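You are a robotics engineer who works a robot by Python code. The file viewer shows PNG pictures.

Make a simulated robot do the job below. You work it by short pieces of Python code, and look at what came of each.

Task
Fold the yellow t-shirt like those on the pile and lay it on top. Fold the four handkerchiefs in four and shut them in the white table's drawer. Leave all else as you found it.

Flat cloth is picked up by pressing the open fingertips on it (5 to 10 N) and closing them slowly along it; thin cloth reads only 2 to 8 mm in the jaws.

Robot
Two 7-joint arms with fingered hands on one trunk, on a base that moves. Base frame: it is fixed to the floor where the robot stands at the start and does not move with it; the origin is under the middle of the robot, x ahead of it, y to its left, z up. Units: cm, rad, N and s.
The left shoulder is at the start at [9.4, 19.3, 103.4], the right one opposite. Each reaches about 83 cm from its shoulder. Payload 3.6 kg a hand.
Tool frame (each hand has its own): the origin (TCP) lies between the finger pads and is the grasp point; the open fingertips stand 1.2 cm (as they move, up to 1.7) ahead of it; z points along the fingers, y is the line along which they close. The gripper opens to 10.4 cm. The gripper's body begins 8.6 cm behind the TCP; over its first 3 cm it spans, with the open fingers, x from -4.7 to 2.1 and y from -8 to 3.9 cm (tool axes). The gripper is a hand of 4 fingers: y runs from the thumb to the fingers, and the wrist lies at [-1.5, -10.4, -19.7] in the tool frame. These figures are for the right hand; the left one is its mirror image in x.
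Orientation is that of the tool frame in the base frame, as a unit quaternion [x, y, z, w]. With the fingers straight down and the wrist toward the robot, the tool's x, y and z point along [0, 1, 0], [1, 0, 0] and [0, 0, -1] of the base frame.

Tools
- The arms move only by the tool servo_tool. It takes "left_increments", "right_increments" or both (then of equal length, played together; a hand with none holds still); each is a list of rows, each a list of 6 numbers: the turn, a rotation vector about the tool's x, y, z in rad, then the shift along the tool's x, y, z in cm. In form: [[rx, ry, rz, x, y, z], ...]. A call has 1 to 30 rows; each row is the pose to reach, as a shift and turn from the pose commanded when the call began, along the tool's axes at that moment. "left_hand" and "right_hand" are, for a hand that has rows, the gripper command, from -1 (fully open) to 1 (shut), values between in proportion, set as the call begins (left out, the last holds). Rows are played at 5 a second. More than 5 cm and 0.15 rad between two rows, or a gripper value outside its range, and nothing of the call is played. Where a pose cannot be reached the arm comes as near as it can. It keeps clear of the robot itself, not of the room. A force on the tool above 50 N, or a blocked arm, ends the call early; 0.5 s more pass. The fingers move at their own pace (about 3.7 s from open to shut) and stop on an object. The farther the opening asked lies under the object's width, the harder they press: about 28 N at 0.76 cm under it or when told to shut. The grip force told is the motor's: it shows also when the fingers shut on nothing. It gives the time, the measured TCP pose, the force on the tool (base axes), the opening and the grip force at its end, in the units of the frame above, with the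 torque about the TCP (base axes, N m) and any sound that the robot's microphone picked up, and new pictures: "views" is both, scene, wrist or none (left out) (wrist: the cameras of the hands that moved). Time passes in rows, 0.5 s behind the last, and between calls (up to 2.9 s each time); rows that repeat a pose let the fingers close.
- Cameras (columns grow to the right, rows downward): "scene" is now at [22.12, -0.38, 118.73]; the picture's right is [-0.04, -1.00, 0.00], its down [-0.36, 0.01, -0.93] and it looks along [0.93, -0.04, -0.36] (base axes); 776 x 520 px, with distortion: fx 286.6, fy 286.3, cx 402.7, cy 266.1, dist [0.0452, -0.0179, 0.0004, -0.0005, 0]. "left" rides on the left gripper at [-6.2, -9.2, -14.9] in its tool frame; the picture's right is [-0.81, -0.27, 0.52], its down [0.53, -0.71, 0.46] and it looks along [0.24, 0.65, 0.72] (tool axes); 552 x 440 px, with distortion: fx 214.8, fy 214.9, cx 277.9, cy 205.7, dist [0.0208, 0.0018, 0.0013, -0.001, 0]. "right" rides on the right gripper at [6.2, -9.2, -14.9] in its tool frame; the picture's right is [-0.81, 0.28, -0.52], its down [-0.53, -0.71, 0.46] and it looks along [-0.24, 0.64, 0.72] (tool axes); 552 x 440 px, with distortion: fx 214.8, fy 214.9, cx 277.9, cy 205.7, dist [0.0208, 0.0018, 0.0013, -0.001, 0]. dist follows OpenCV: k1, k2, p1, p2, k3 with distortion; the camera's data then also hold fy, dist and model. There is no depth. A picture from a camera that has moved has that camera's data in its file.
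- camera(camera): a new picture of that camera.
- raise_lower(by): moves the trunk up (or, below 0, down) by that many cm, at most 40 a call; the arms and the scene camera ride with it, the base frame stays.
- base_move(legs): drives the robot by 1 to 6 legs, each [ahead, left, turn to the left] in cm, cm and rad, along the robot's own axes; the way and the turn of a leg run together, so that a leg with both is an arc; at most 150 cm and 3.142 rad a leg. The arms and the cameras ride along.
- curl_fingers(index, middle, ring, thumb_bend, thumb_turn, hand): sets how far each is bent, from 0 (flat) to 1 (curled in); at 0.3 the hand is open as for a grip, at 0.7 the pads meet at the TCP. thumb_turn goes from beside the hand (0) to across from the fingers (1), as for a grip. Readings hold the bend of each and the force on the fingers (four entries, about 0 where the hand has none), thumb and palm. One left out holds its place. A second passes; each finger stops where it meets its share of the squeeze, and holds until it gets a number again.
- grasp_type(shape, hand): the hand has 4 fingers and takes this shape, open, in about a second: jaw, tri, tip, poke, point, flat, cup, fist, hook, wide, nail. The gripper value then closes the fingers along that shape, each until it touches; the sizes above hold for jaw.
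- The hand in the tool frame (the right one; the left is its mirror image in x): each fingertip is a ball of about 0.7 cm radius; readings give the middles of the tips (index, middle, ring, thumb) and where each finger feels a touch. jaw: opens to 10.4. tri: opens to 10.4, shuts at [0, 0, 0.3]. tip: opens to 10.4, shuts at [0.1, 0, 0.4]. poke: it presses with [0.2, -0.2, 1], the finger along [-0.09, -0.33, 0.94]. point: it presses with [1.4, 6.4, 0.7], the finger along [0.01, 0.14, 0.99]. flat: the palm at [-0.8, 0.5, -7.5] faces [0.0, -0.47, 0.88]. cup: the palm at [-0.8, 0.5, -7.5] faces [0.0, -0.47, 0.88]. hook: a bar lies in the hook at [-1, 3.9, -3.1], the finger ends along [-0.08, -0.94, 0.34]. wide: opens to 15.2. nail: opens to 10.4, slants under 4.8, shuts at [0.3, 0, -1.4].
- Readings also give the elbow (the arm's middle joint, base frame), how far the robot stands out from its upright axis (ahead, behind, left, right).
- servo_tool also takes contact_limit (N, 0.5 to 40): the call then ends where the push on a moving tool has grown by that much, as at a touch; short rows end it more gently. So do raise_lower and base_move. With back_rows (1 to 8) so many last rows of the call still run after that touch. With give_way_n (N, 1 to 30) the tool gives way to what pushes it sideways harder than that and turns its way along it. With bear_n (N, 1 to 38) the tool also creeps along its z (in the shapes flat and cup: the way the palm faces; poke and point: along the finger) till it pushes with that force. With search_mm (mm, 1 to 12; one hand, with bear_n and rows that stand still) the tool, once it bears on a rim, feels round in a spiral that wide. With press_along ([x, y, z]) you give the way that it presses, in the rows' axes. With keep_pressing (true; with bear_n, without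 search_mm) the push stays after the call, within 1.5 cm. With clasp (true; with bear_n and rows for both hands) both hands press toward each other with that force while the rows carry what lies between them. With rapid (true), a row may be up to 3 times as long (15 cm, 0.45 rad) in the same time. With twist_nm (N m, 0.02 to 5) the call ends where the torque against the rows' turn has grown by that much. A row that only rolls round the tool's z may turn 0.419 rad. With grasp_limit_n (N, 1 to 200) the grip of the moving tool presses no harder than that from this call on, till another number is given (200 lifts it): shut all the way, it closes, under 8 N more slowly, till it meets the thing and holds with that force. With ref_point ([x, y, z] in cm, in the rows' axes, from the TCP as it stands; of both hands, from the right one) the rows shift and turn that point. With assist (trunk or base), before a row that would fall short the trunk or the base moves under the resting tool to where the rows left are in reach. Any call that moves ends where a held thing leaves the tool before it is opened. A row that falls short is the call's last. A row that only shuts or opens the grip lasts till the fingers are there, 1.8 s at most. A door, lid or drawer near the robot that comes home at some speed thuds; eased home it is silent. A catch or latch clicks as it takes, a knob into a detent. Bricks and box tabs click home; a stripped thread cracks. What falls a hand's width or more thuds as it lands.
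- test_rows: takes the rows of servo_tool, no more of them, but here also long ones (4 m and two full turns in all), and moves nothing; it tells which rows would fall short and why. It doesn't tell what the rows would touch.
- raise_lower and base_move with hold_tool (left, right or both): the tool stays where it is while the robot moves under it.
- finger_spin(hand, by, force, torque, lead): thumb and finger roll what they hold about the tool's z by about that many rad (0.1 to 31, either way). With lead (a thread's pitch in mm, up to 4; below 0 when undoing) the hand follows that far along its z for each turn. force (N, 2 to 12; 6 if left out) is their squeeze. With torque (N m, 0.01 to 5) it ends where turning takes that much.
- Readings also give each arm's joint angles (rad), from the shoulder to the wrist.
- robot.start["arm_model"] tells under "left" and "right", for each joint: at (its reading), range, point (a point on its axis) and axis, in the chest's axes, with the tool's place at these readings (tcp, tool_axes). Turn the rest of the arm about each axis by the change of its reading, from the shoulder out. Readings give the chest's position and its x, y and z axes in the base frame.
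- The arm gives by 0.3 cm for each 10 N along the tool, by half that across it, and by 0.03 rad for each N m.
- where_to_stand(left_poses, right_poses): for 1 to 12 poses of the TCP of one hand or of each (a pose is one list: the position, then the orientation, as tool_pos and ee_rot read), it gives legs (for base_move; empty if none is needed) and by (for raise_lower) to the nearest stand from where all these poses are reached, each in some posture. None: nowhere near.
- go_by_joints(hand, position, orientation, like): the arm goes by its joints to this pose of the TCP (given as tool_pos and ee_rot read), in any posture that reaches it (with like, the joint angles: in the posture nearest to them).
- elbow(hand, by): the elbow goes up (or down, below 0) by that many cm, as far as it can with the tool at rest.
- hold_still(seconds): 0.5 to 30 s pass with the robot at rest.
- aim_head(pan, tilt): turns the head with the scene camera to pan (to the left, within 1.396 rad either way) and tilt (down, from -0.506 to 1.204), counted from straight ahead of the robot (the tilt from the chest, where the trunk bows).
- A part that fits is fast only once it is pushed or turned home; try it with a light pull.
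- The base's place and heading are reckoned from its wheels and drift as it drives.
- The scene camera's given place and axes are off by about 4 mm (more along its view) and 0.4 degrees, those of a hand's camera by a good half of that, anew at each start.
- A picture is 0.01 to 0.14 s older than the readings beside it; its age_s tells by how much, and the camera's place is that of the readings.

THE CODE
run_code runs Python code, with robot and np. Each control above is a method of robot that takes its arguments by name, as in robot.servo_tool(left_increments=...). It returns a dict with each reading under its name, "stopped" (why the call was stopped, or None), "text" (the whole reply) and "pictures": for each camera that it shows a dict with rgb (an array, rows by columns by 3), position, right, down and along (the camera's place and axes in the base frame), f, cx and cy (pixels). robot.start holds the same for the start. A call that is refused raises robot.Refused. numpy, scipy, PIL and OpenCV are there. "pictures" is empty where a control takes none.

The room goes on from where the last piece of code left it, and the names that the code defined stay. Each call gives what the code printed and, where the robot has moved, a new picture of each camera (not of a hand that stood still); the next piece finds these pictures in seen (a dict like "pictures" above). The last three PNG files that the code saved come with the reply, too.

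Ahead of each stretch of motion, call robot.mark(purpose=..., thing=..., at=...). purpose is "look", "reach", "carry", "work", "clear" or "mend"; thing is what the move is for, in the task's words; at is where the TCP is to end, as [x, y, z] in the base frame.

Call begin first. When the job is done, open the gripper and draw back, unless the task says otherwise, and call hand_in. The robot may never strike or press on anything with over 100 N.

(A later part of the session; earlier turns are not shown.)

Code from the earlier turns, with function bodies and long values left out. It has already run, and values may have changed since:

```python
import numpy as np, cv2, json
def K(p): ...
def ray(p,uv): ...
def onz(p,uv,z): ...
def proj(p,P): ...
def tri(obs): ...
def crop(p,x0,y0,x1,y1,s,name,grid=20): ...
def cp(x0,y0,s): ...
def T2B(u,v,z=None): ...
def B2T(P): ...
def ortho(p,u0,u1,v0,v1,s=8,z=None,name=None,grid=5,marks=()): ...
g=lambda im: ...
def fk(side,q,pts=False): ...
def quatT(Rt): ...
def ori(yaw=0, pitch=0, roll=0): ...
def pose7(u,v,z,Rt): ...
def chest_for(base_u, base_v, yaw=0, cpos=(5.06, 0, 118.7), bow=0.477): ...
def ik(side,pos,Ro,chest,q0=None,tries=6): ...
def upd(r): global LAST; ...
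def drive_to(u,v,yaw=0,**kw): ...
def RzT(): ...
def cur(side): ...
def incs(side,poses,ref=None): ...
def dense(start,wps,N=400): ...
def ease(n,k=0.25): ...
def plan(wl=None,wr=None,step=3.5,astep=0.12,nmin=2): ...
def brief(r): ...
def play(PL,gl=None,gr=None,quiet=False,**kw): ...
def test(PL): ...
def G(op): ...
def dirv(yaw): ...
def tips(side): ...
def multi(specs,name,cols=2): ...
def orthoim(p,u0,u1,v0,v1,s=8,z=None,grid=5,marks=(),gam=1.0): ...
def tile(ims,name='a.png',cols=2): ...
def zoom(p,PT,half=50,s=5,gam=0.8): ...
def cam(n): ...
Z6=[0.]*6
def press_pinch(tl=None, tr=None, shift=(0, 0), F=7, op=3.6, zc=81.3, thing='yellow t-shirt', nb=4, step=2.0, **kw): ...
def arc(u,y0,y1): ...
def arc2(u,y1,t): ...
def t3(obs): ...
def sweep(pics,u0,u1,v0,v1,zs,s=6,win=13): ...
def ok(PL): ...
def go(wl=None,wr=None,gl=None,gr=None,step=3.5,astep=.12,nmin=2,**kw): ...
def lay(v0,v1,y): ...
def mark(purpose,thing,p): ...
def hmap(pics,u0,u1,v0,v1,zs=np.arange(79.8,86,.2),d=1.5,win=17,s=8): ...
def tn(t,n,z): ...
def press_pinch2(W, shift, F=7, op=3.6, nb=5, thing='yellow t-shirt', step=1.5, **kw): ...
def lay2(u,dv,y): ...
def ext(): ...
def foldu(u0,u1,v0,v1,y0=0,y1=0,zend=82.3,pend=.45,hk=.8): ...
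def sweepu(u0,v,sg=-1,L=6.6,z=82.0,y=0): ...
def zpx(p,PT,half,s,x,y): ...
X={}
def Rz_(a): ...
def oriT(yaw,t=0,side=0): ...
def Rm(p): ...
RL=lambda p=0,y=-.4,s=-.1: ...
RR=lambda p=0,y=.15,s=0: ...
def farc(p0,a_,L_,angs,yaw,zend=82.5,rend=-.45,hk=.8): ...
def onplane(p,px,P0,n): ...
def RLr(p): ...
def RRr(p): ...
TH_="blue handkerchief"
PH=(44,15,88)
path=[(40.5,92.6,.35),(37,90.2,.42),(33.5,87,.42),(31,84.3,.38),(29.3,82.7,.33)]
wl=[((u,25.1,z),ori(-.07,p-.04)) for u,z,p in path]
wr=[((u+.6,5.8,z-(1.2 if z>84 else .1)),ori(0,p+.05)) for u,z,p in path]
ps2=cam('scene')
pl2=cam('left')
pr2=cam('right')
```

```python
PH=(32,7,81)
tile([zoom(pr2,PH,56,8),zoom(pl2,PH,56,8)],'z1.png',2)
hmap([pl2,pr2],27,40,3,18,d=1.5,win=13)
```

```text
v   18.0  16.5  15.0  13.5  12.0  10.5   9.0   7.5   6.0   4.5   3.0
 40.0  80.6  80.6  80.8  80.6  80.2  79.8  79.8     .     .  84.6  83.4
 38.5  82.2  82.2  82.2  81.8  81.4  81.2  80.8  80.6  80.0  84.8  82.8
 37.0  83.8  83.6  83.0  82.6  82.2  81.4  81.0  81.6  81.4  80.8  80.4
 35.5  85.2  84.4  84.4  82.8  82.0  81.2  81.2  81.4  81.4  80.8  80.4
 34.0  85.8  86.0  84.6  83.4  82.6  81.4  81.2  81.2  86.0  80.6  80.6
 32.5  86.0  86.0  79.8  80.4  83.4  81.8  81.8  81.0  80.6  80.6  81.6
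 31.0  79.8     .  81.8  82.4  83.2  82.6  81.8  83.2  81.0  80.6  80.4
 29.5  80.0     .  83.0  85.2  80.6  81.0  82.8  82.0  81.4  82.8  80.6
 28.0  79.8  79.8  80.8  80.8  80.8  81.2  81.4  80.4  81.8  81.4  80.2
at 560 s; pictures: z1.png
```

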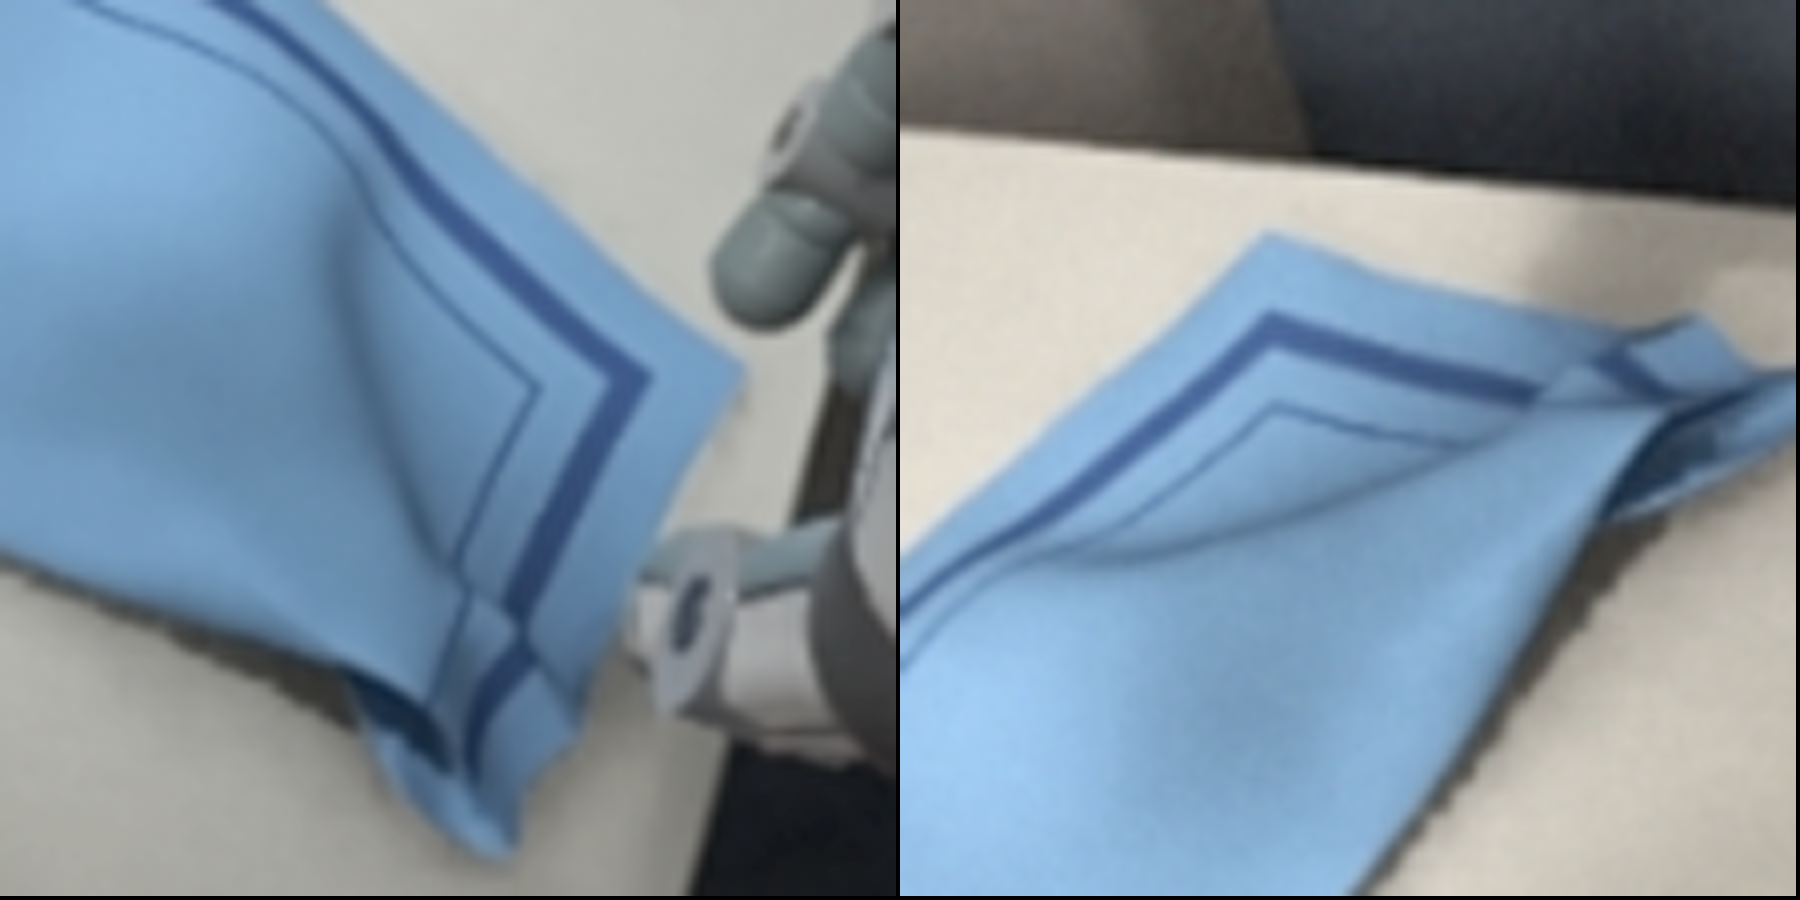

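```python
MEND=True
mark("work",TH_,(30.6,5.1,81.3))
r=go(None,[((29,5.2,86),ori(0,.03)),((29.5,5.1,83.5),ori(0)),((29.5,5.1,81.7),ori(0))],gr=G(2.8),step=2,quiet=True)
r=upd(robot.servo_tool(right_increments=[Z6]*3,bear_n=2.5));brief(r)
r=upd(robot.servo_tool(right_increments=[[0,0,0,0,1.1*min(1,(i+1)/4),0] for i in range(5)],right_hand=G(5.0),bear_n=2.5));brief(r)
MEND=False
pR=cur('right')[0]
mark("clear",TH_,(27,7,92))
r=go(None,[(pR+[0,0,3],ori(0)),((27,8,92),ori(0,.1))],step=2.6)
print(ext())
ps2=cam('scene'); pl2=cam('left'); pr2=cam('right')
tile([orthoim(p,20,48,-1,31,19,z=80.4) for p in (ps2,pl2,pr2)],'z1.png',3)
```

```text
t 563.3 stopped: None 
  l [27.54 25.48 92.07] yaw -0.40 z [ 0.1  0.  -1. ] F [0.0, -0.6, -0.6] open 1.86 grip 0.0 ff [0.0, 0.1, 0.1, 0.1, 0.0, 0.0] elb [ 22.  59. 110.]
  r [29.5   5.13 81.33] yaw 0.00 z [ 0. -0. -1.] F [-0.3, 0.0, 0.4] open 2.82 grip 0.0 ff [0.0, 0.0, 0.1, 0.0, 0.0, 0.0] elb [-9. -2. 96.]
  > right joints allow a turn about the tool's z of: [2.094, -3.142]
  > stops so far: 1, the hardest at 61 N
t 564.7 stopped: None 
  l [27.52 25.48 92.08] yaw -0.40 z [ 0.1  0.  -1. ] F [0.0, -0.5, -0.7] open 1.86 grip 0.0 ff [0.0, 0.0, 0.1, 0.0, 0.0, 0.0] elb [ 22.  59. 110.]
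  r [30.56  5.1  81.22] yaw 0.00 z [ 0. -0. -1.] F [-1.0, -0.4, 1.9] open 5.1 grip 0.1 ff [0.1, 0.0, 0.1, 0.0, 0.0, 0.0] elb [-8. -2. 96.]
  > right joints allow a turn about the tool's z of: [2.094, -2.967]
  > stops so far: 1, the hardest at 61 N
t 566.3 stopped: None 
  l [27.54 25.48 92.07] yaw -0.40 z [ 0.1  0.  -1. ] F [-0.2, -0.7, -0.7] open 1.86 grip 0.1 ff [0.0, 0.0, 0.0, 0.0, 0.0, 0.0] elb [ 22.  59. 110.]
  r [27.04  7.99 91.86] yaw -0.00 z [ 0.09  0.   -1.  ] F [-0.3, 0.1, -0.4] open 5.04 grip 0.0 ff [0.1, 0.1, 0.1, 0.0, 0.0, 0.0] elb [-9. -4. 98.]
  > right joints allow a turn about the tool's z of: [0.873, -3.665]
  > stops so far: 1, the hardest at 61 N
-10.2
at 566 s; pictures: scene, right, z1.png
```

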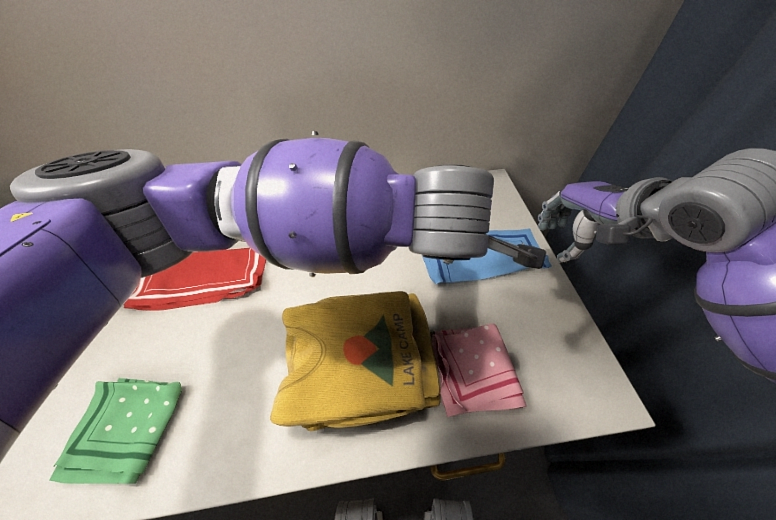

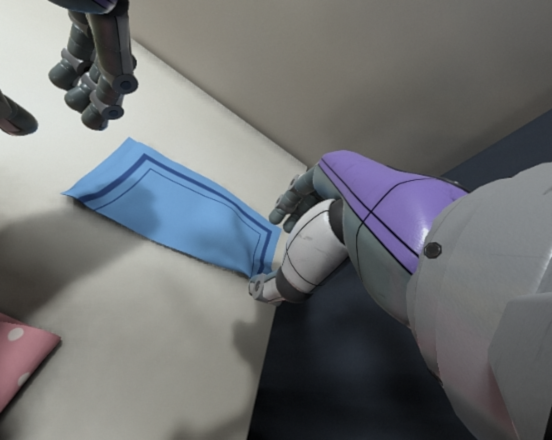

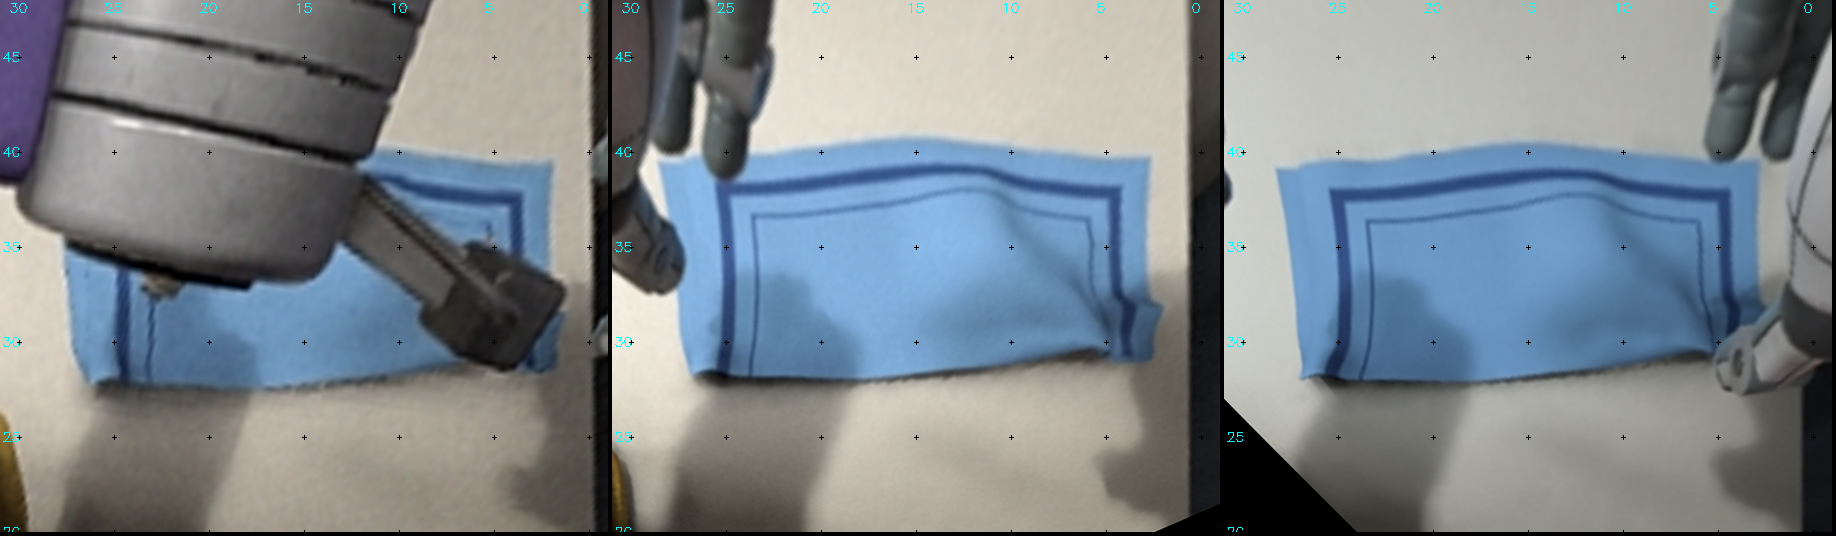

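```python
Rf=ori(-1.52)
mark("reach",TH_,(34,15.1,84))
r=go([((31,21,91),ori(-.95,.05)),((33.7,16,87.5),ori(-1.45)),((34,15.1,84),Rf)],[((25,7,98),ori(-.1,.05)),((23,7,104),ori(-.2,0))],gl=G(5.4),gr=G(3),step=2.6,astep=.13)
print(ext())
pl2=cam('left');pr2=cam('right');T_=tips('left');print(T_)
tile([orthoim(p,22,46,0,30,25,z=80.4,marks=[t[:2] for t in T_]) for p in (pl2,pr2)],'z1.png',2)
```

```text
t 570.1 stopped: stopped in row 13 (right hand): the arm was blocked (forearm on something outside); the commanded pose is now the measured one 
  l [33.82 15.4  85.74] yaw -1.50 z [-0.01 -0.   -1.  ] F [0.1, -0.5, -0.7] open 5.1 grip 0.0 ff [0.0, 0.1, 0.0, 0.0, 0.0, 0.1] elb [ 21.  51. 109.]
  r [ 23.27   7.14 103.03] yaw -0.19 z [ 0.02  0.01 -1.  ] F [0.0, -0.1, -0.1] open 2.91 grip 0.0 ff [0.0, 0.1, 0.0, 0.0, 0.0, 0.0] elb [ -4.  -7. 104.]
  > left joints allow a turn about the tool's z of: [0.524, -1.92]
  > right joints allow a turn about the tool's z of: [2.269, -3.84]
  > the right forearm leant on something, up to 30 N
  > stops so far: 2, the hardest at 61 N
  > stopped in row 13 (right hand): the arm was blocked (forearm on something outside); the commanded pose is now the measured one
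-12.2
[[33.5  12.03 85.28]
 [35.1  12.04 85.35]
 [36.94 12.26 85.77]
 [33.62 18.77 85.48]]
at 570 s; pictures: scene, right, left, z1.png
```

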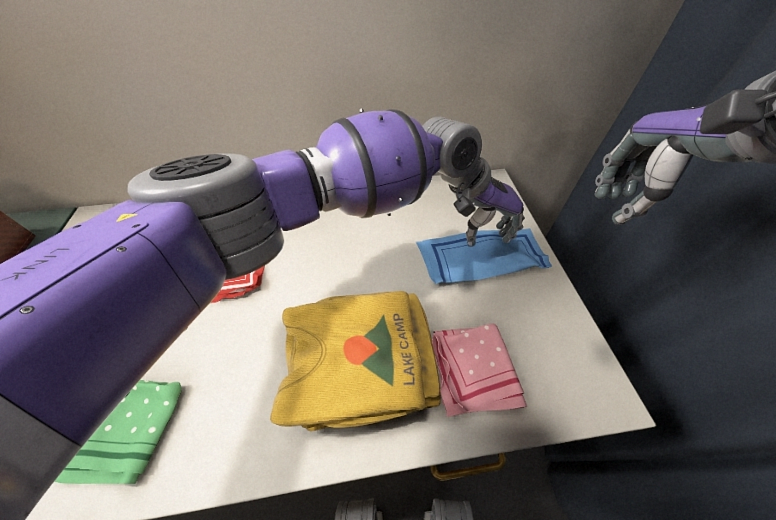

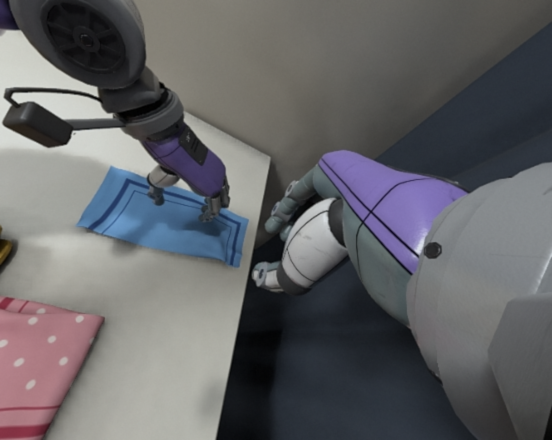

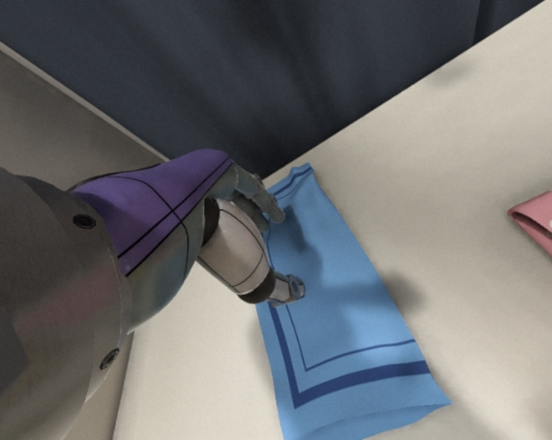

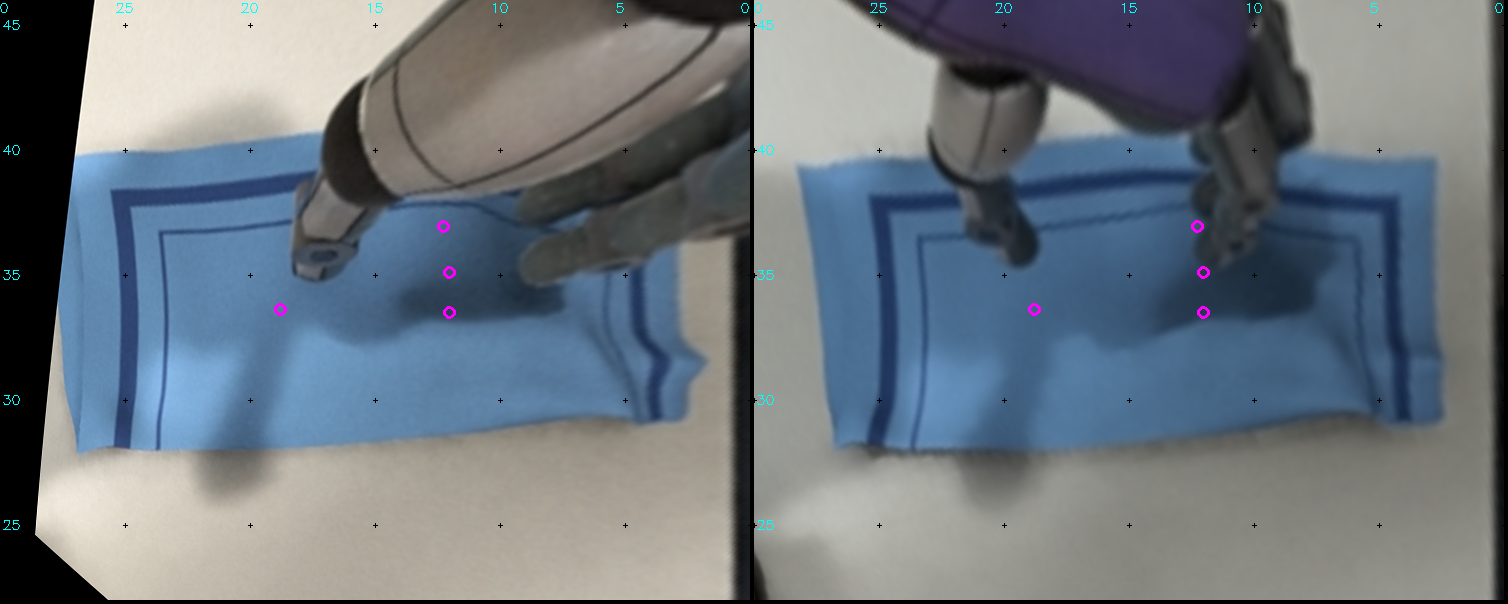

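```python
MEND=True
mark("clear","curtain",(23.3,7.1,103))
r=upd(robot.elbow(hand='right',by=-7));brief(r);print(ext())
MEND=False
```

```text
t 570.9 stopped: None 
  l [33.84 15.39 85.72] yaw -1.50 z [-0.01 -0.   -1.  ] F [0.0, -0.6, -0.5] open 5.1 grip 0.1 ff [0.0, 0.0, 0.1, 0.1, 0.0, 0.1] elb [ 21.  51. 109.]
  r [ 23.3    7.14 103.03] yaw -0.19 z [ 0.02  0.01 -1.  ] F [-0.1, -0.1, -0.4] open 2.91 grip 0.0 ff [0.0, 0.0, 0.0, 0.1, 0.0, 0.0] elb [ -2.  -3. 100.]
  > right hand out of reach, approached as far as the arm can: row 1
  > stops so far: 2, the hardest at 61 N
-8.2
at 571 s; pictures: scene
```

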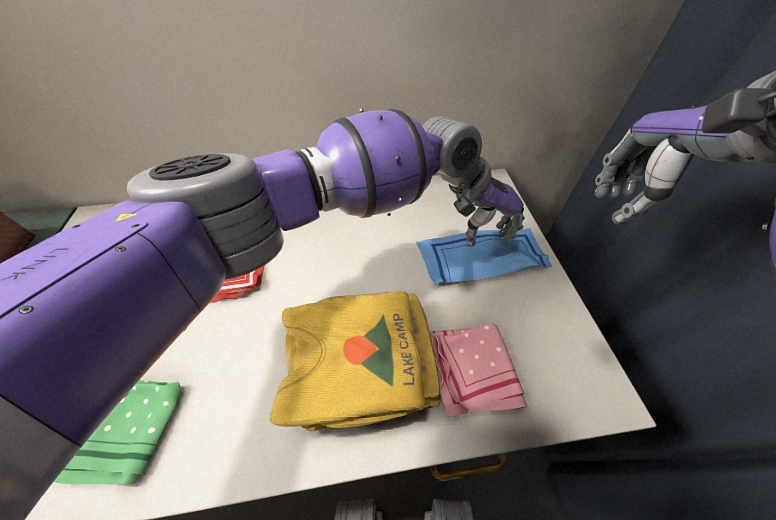

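```python
r=press_pinch2({'left':[((34.1,15.0,83.3),Rf),((34.1,15.0,81.7),Rf)]},{'left':0},F=7,op=5.1,nb=4,thing=TH_,step=1.5)
pL=cur('left')[0]
mark("work",TH_,pL+[0,0,14])
r=go([(pL+[0,0,5.5],Rf)],step=1.5)
ps2=cam('scene'); pl2=cam('left'); pr2=cam('right')
PH=(34,15,83)
tile([zoom(ps2,PH,60,5),zoom(pl2,PH,150,2),zoom(pr2,PH,75,4)],'z1.png',3)
```

```text
t 573.4 stopped: None 
  l [34.09 14.94 81.27] yaw -1.52 z [ 0.01 -0.   -1.  ] F [-0.6, 0.6, 7.6] open 5.37 grip 0.1 ff [0.0, 0.0, 0.0, 0.0, 0.0, 0.1] elb [ 20.  49. 107.]
  r [ 23.23   7.13 103.04] yaw -0.19 z [ 0.02  0.01 -1.  ] F [-0.3, -0.3, -0.3] open 2.91 grip 0.0 ff [0.0, 0.0, 0.0, 0.1, 0.0, 0.0] elb [ -2.  -3. 100.]
  > left joints allow a turn about the tool's z of: [0.349, -1.92]
  > stops so far: 2, the hardest at 61 N
t 578.4 stopped: None 
  l [34.03 14.87 81.43] yaw -1.52 z [ 0. -0. -1.] F [-0.7, -0.3, 6.6] open 0.0 grip 27.7 ff [0.0, 0.1, 0.0, 0.1, 0.1, 0.0] elb [ 20.  49. 107.]
  r [ 23.24   7.11 103.06] yaw -0.19 z [ 0.02  0.01 -1.  ] F [-0.3, -0.2, -0.3] open 2.91 grip 0.1 ff [0.0, 0.0, 0.1, 0.0, 0.1, 0.1] elb [ -2.  -3. 100.]
  > left joints allow a turn about the tool's z of: [0.349, -1.92]
  > stops so far: 2, the hardest at 61 N
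t 579.8 stopped: None 
  l [34.11 15.04 86.49] yaw -1.52 z [-0.  0. -1.] F [0.2, -0.6, -0.9] open 0.0 grip 27.7 ff [0.1, 0.0, 0.0, 0.0, 0.1, 0.0] elb [ 21.  51. 109.]
  r [ 23.28   7.08 103.04] yaw -0.19 z [ 0.02  0.01 -1.  ] F [-0.4, -0.4, -0.7] open 2.91 grip 0.1 ff [0.0, 0.0, 0.0, 0.0, 0.0, 0.1] elb [ -2.  -3. 100.]
  > left joints allow a turn about the tool's z of: [0.349, -1.92]
  > stops so far: 2, the hardest at 61 N
at 580 s; pictures: scene, left, z1.png
```

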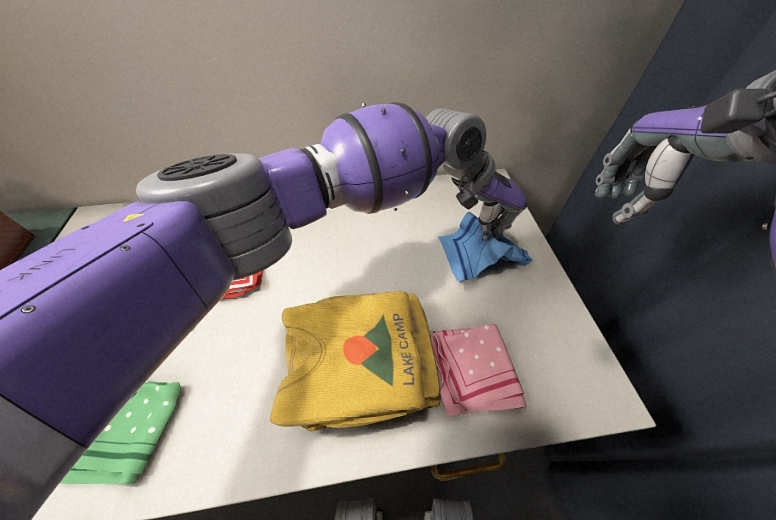

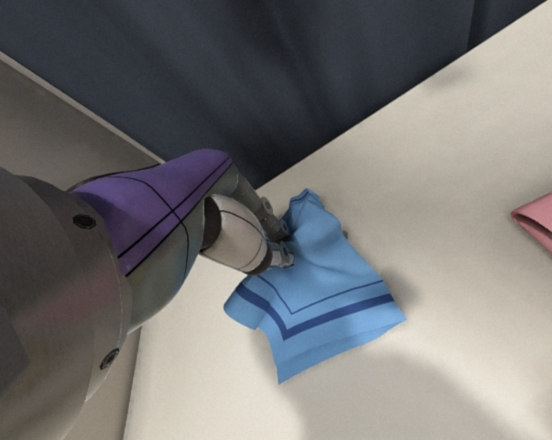

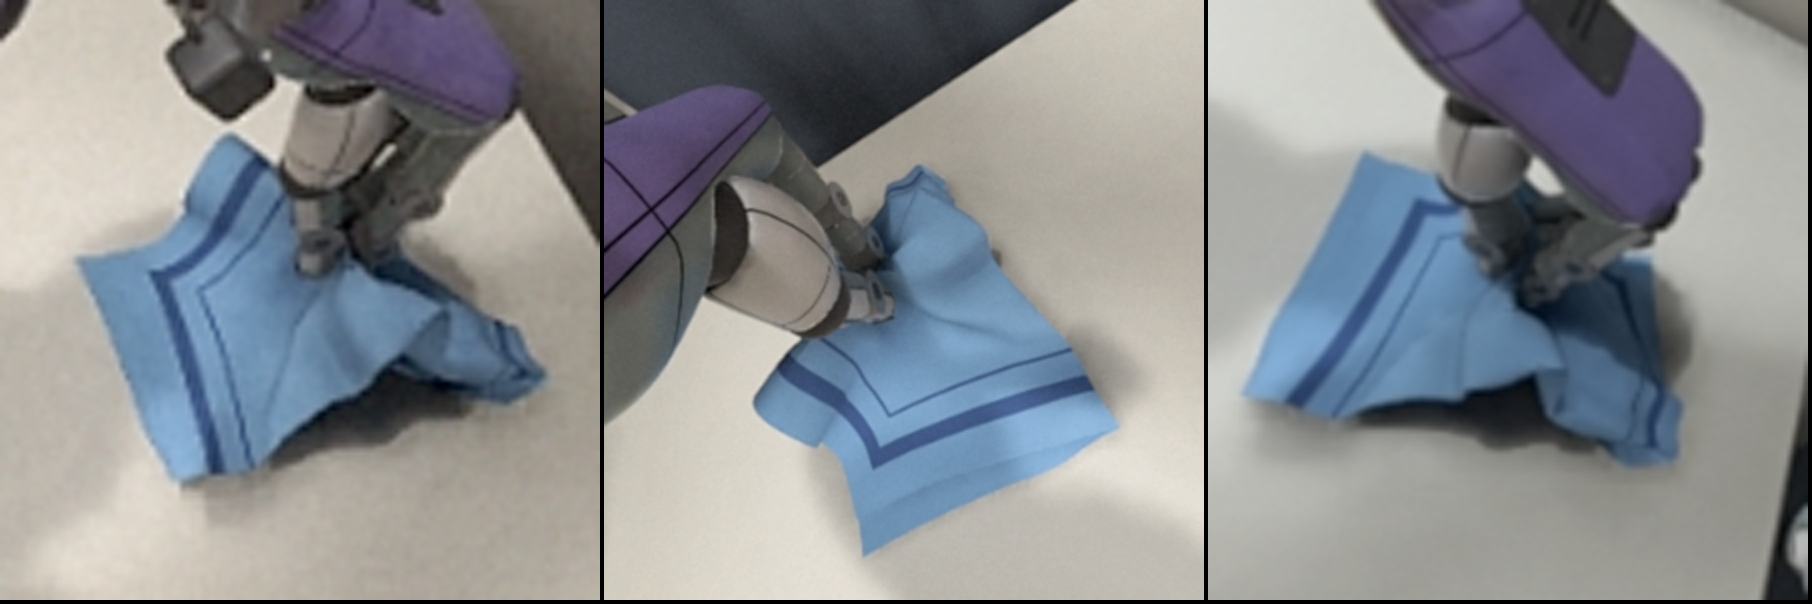

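```python
r=go([(pL+[-.5,2,14.5],Rf)],step=2)
ps2=cam('scene'); pl2=cam('left'); pr2=cam('right')
PH=(34,17,90)
tile([zoom(ps2,PH,60,5),zoom(pl2,PH,150,2),zoom(pr2,PH,100,3)],'z1.png',3)
```

```text
t 581.6 stopped: None 
  l [33.48 16.89 95.92] yaw -1.52 z [-0. -0. -1.] F [0.0, -0.6, -1.0] open 0.0 grip 28.0 ff [0.1, 0.1, 0.0, 0.1, 0.0, 0.1] elb [ 23.  54. 114.]
  r [ 23.28   7.08 103.03] yaw -0.19 z [ 0.02  0.01 -1.  ] F [-0.3, -0.4, -0.6] open 2.91 grip 0.0 ff [0.0, 0.1, 0.0, 0.0, 0.0, 0.1] elb [ -2.  -3. 100.]
  > left joints allow a turn about the tool's z of: [0.698, -2.094]
  > stops so far: 2, the hardest at 61 N
at 582 s; pictures: scene, left, z1.png
```

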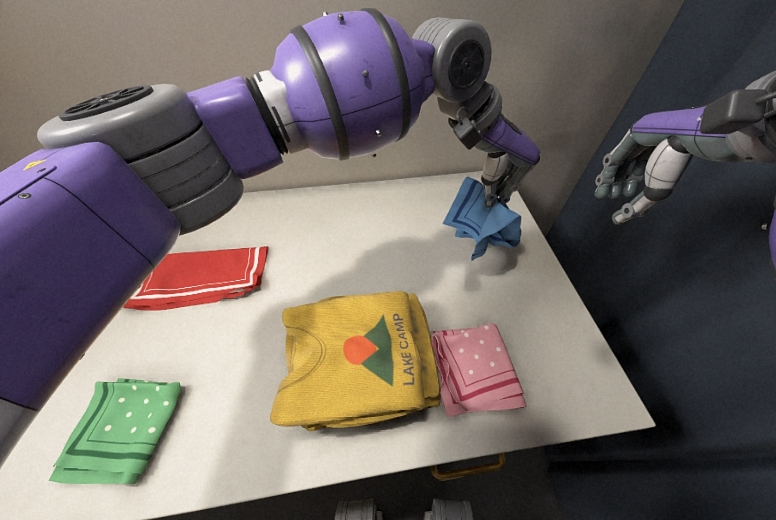

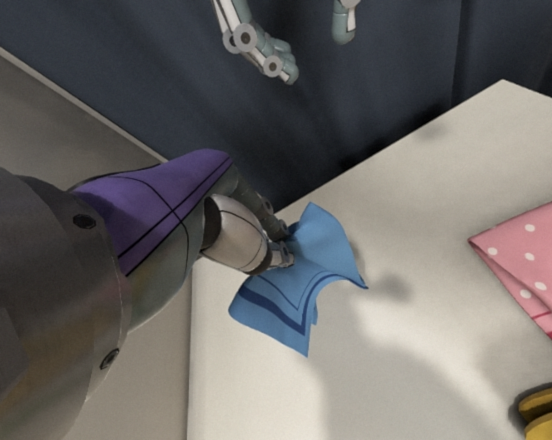

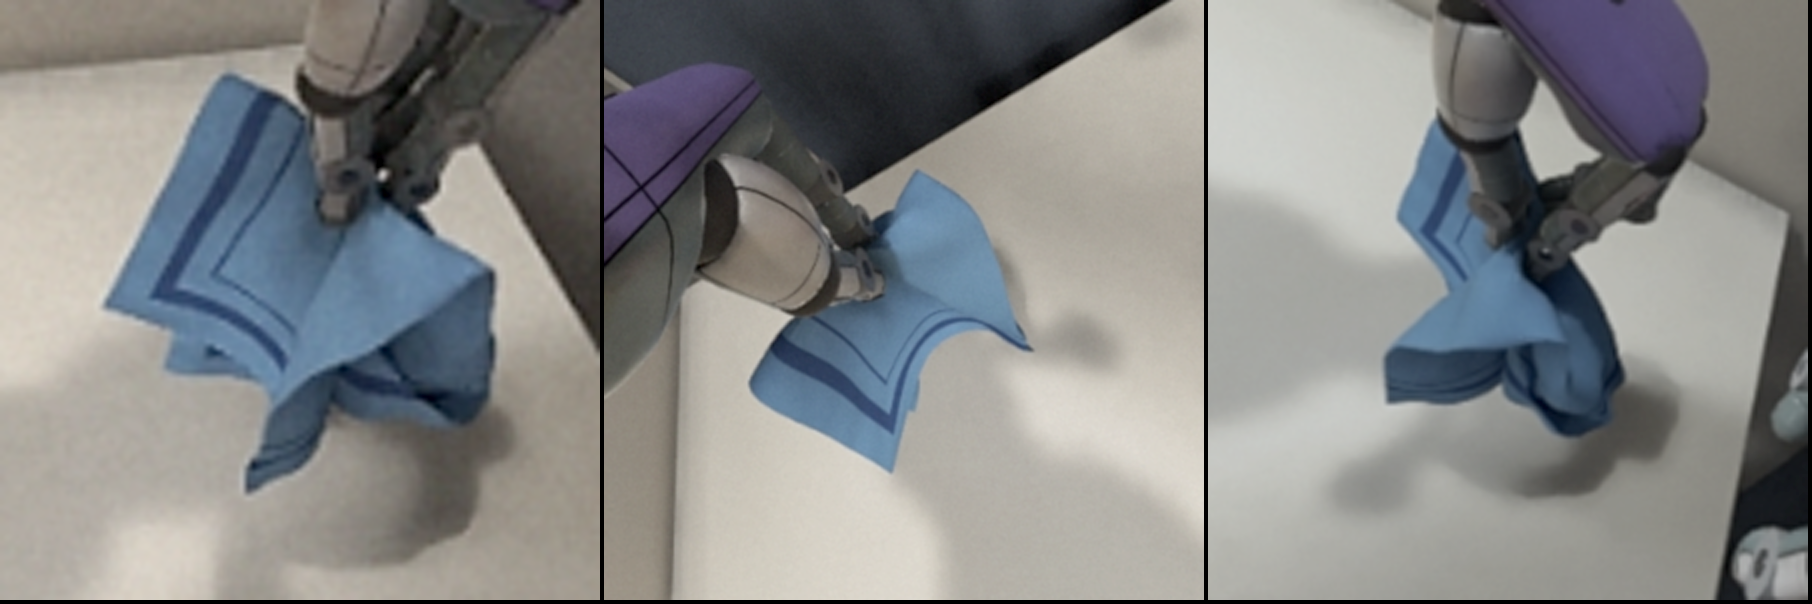

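```python
ps2=cam('scene'); pl2=cam('left'); pr2=cam('right')
PH=(34,17,90)
tile([zoom(ps2,PH,50,9,gam=.65),zoom(pr2,PH,75,6,gam=.55),zoom(pl2,PH,112,4,gam=.65)],'z1.png',2)
print(B2T(ps2['position']),B2T(pr2['position']),B2T(pl2['position']))
```

```text
[ -1.37  37.14 128.99] [ 15.15  14.8  117.88] [ 26.9   25.87 110.74]
at 583 s; pictures: z1.png
```

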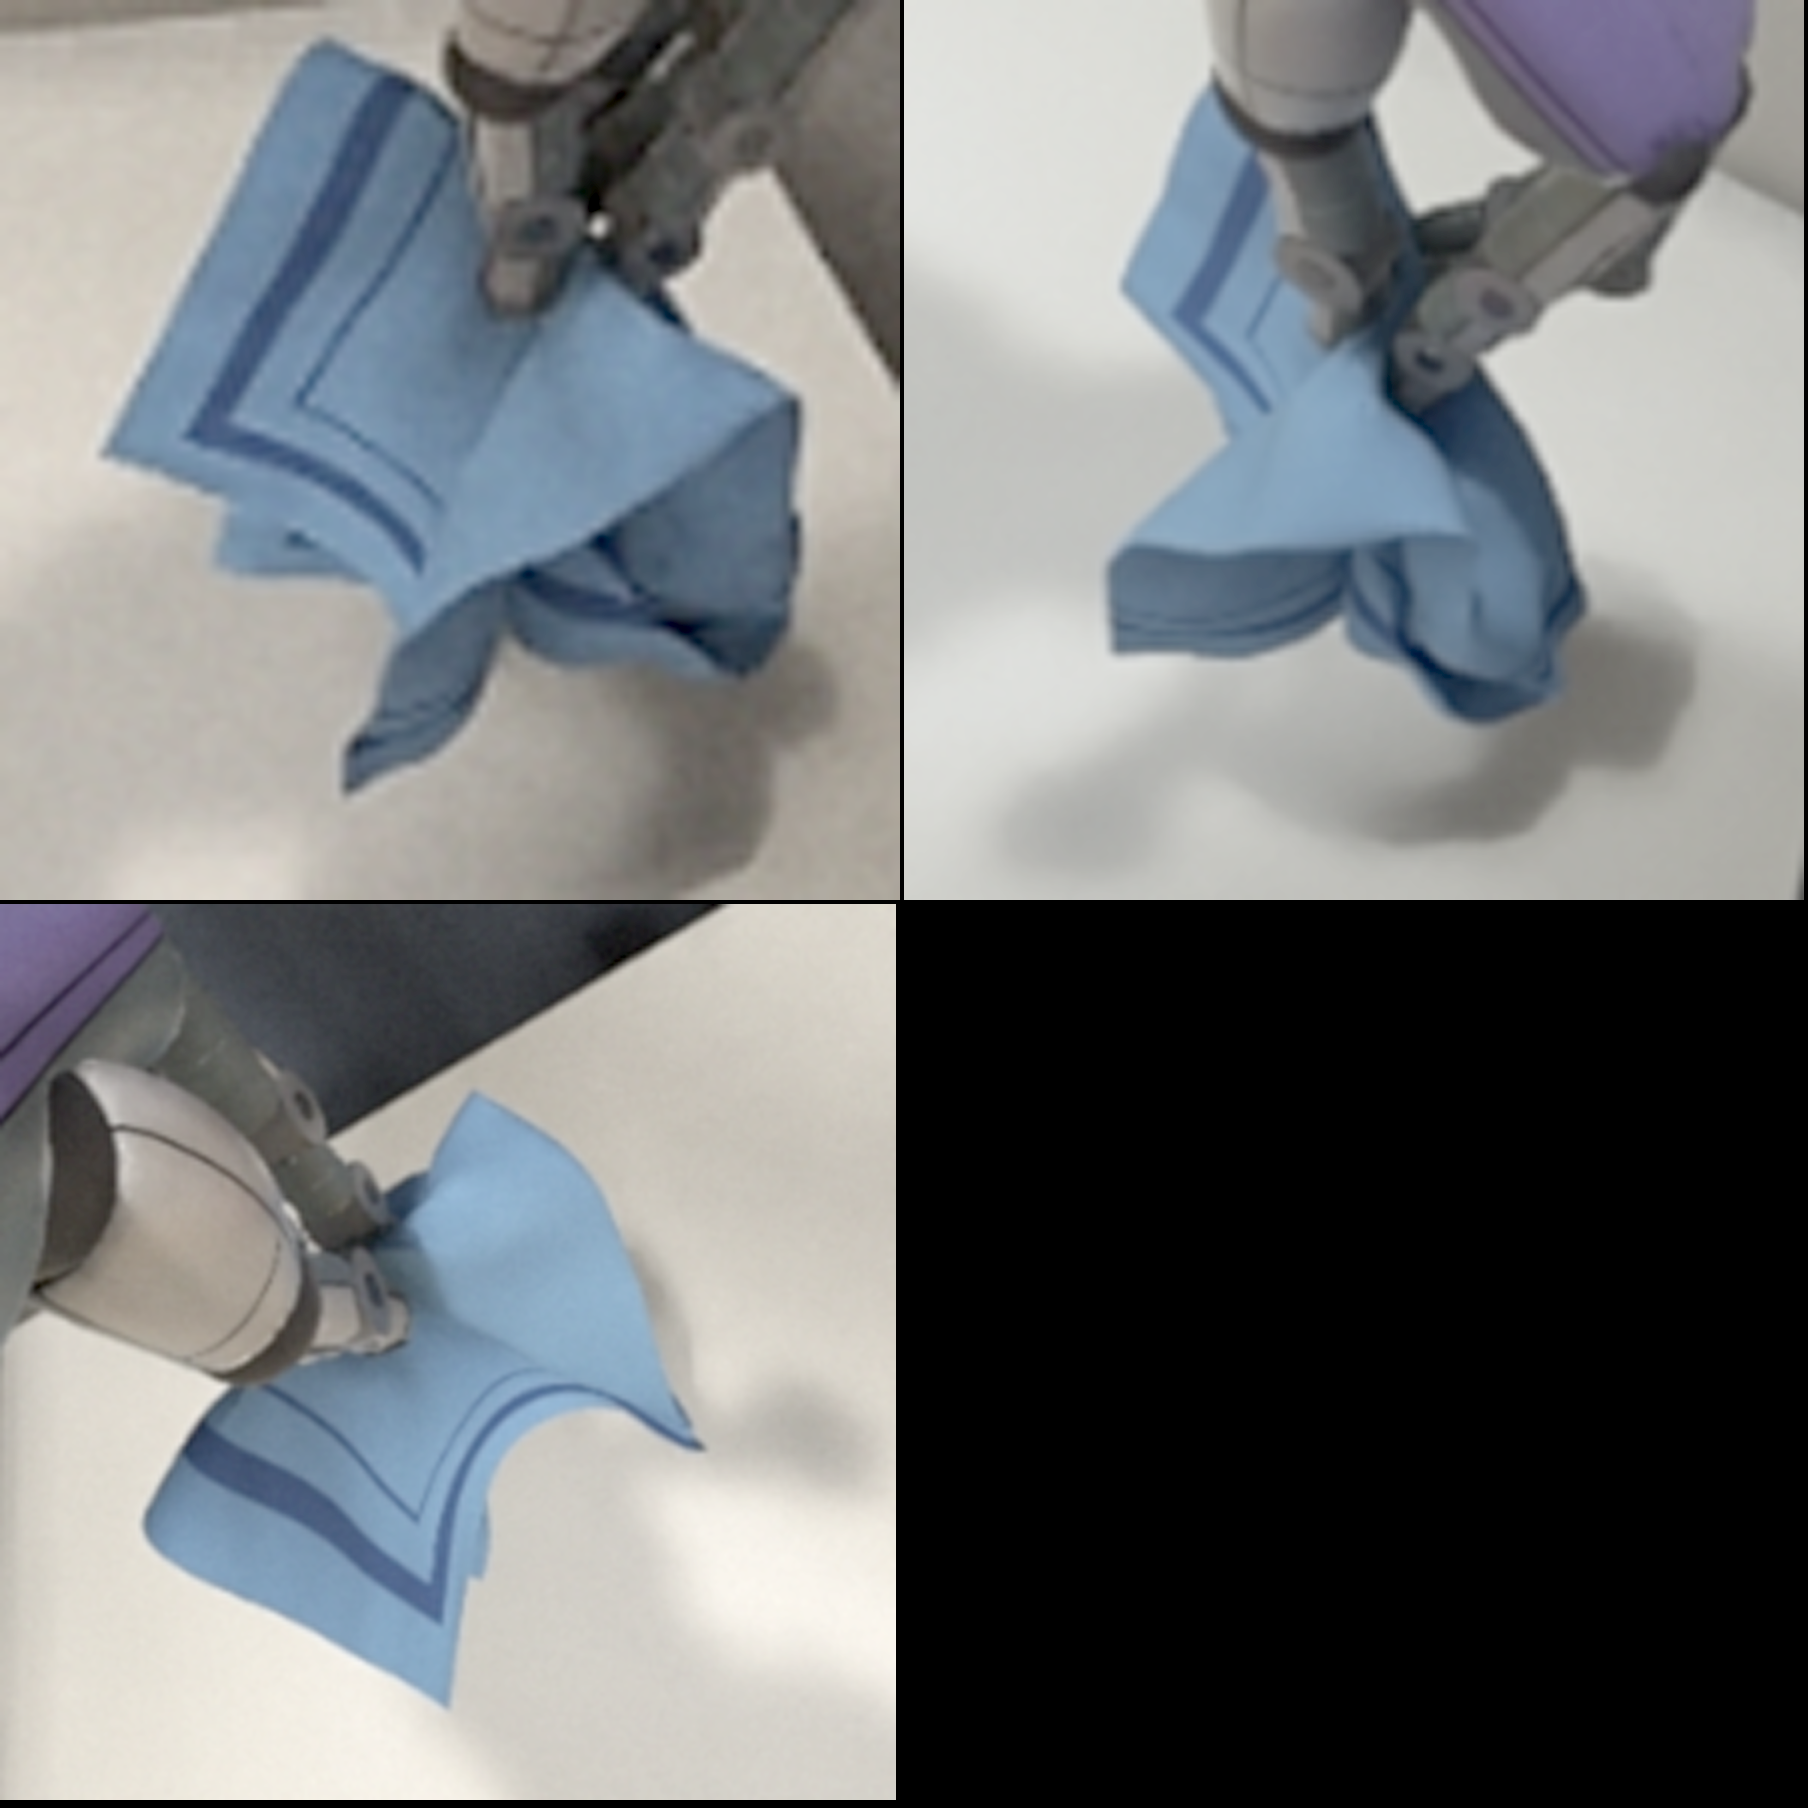

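```python
for n,(a,b,c) in {'C1':((103,456),(217,288),(449,804)),'band':((186,438),(268,316),(441,720)),'thin':((297,402),(344,331),(417,617))}.items():
    X[n],e=t3([zpx(ps2,PH,50,9,*a),zpx(pr2,PH,75,6,*b),zpx(pl2,PH,112,4,*c)]);print(n,X[n],e)
print('top of flap',t3([zpx(ps2,PH,50,9,322,42),zpx(pl2,PH,112,4,145,620)]))
print('C2',t3([zpx(ps2,PH,50,9,218,568),zpx(pl2,PH,112,4,483,673)]))
print('fold end',t3([zpx(ps2,PH,50,9,345,795),zpx(pr2,PH,75,6,210,652),zpx(pl2,PH,112,4,704,545)]))
```

```text
C1 [37.61 23.61 87.53] [0.3, 0.04, 0.28]
band [36.72 22.11 88.64] [0.27, 0.11, 0.29]
thin [35.88 20.22 90.31] [0.32, 0.08, 0.29]
top of flap (array([38.01, 20.39, 97.67]), [0.2, 0.2])
C2 (array([37.46, 20.44, 83.38]), [0.33, 0.33])
fold end (array([29.7 , 19.93, 84.78]), [0.4, 0.16, 0.26])
at 583 s; pictures: none, as the robot has not moved
```

```python
MEND=True
mark("carry",TH_,(36.5,35,96))
r=drive_to(-17.5,47,yaw=0)
print(cur('left')[0],cur('right')[0],ext())
Rl2=oriT(-3.1,-.02,.15)
Rr=oriT(.85,0,1.05)
C1=np.array([31,55,104])+Rz_(-1.6)@np.array([4.1,6.7,-8.4]);print(C1)
Tp=C1+[-1.5,1.2,1.4]-9.5*Rr[:,2]
wl=[((34,43,101),oriT(-2.1,0,.08)),((31,55,104),Rl2)]
wr=[((35,30,101),oriT(.4,0,.5)),(Tp,Rr)]
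print(ok(plan(wl,wr,step=3,astep=.11)))
```

```text
base [-17.57  46.45] 0.004 None
[36.31 31.8  95.89] [ 27.65  20.62 103.04] -1.6
[37.58 50.71 95.6 ]
True
at 585 s; pictures: scene, right, left
```

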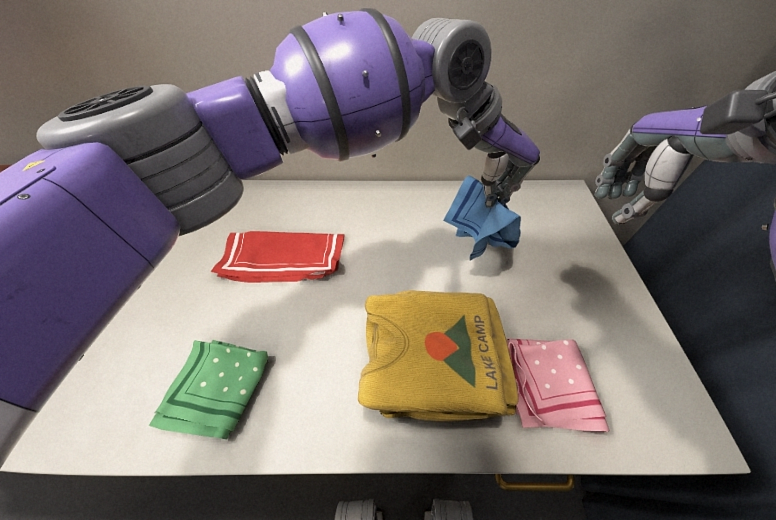

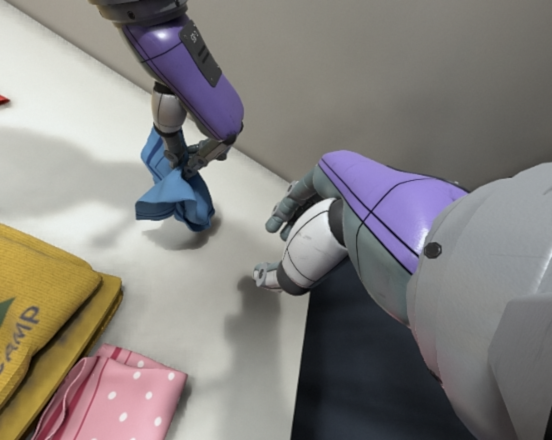

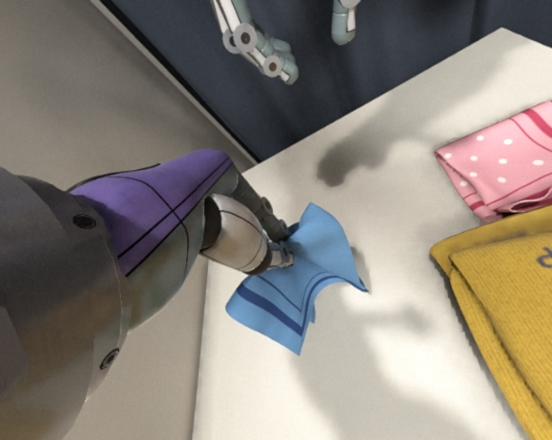

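```python
mark("reach",TH_,Tp)
r=go(wl,wr,gr=G(3.4),step=3,astep=.11)
print(ext())
```

```text
t 590.3 stopped: None 
  l [ 31.    55.01 104.04] yaw -3.09 z [ 0.03 -0.15 -0.99] F [0.1, -0.6, -0.9] open 0.0 grip 28.2 ff [0.1, 0.0, 0.0, 0.0, 0.1, 0.0] elb [ 19.  75. 121.]
  r [ 42.26  46.41 101.73] yaw 0.85 z [-0.65  0.58 -0.49] F [-0.5, -0.2, -0.4] open 3.27 grip 0.1 ff [0.0, 0.1, 0.1, 0.0, 0.0, 0.1] elb [ 20.  26. 112.]
  > left joints allow a turn about the tool's z of: [0.873, -5.411]
  > right joints allow a turn about the tool's z of: [1.222, 0.0]
  > stops so far: 2, the hardest at 61 N
17.5
at 590 s; pictures: scene, right, left
```

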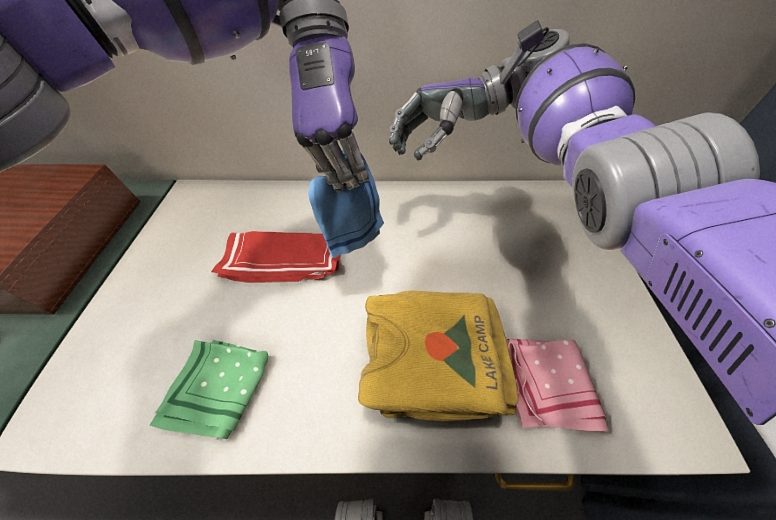

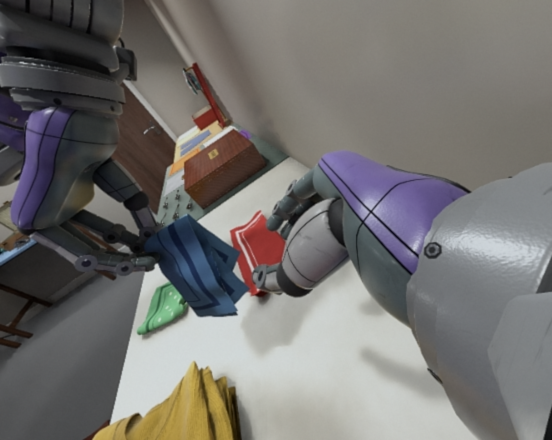

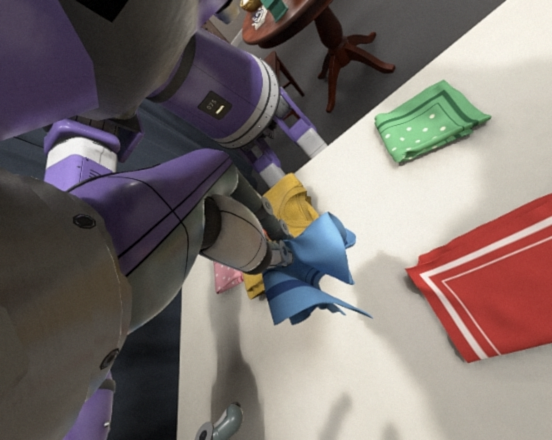

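```python
ps2=cam('scene'); pl2=cam('left'); pr2=cam('right')
PH=(36,52,98)
tile([zoom(ps2,PH,50,6),zoom(pr2,PH,75,4),zoom(pl2,PH,75,4)],'z1.png',3)
```

```text
at 590 s; pictures: z1.png
```

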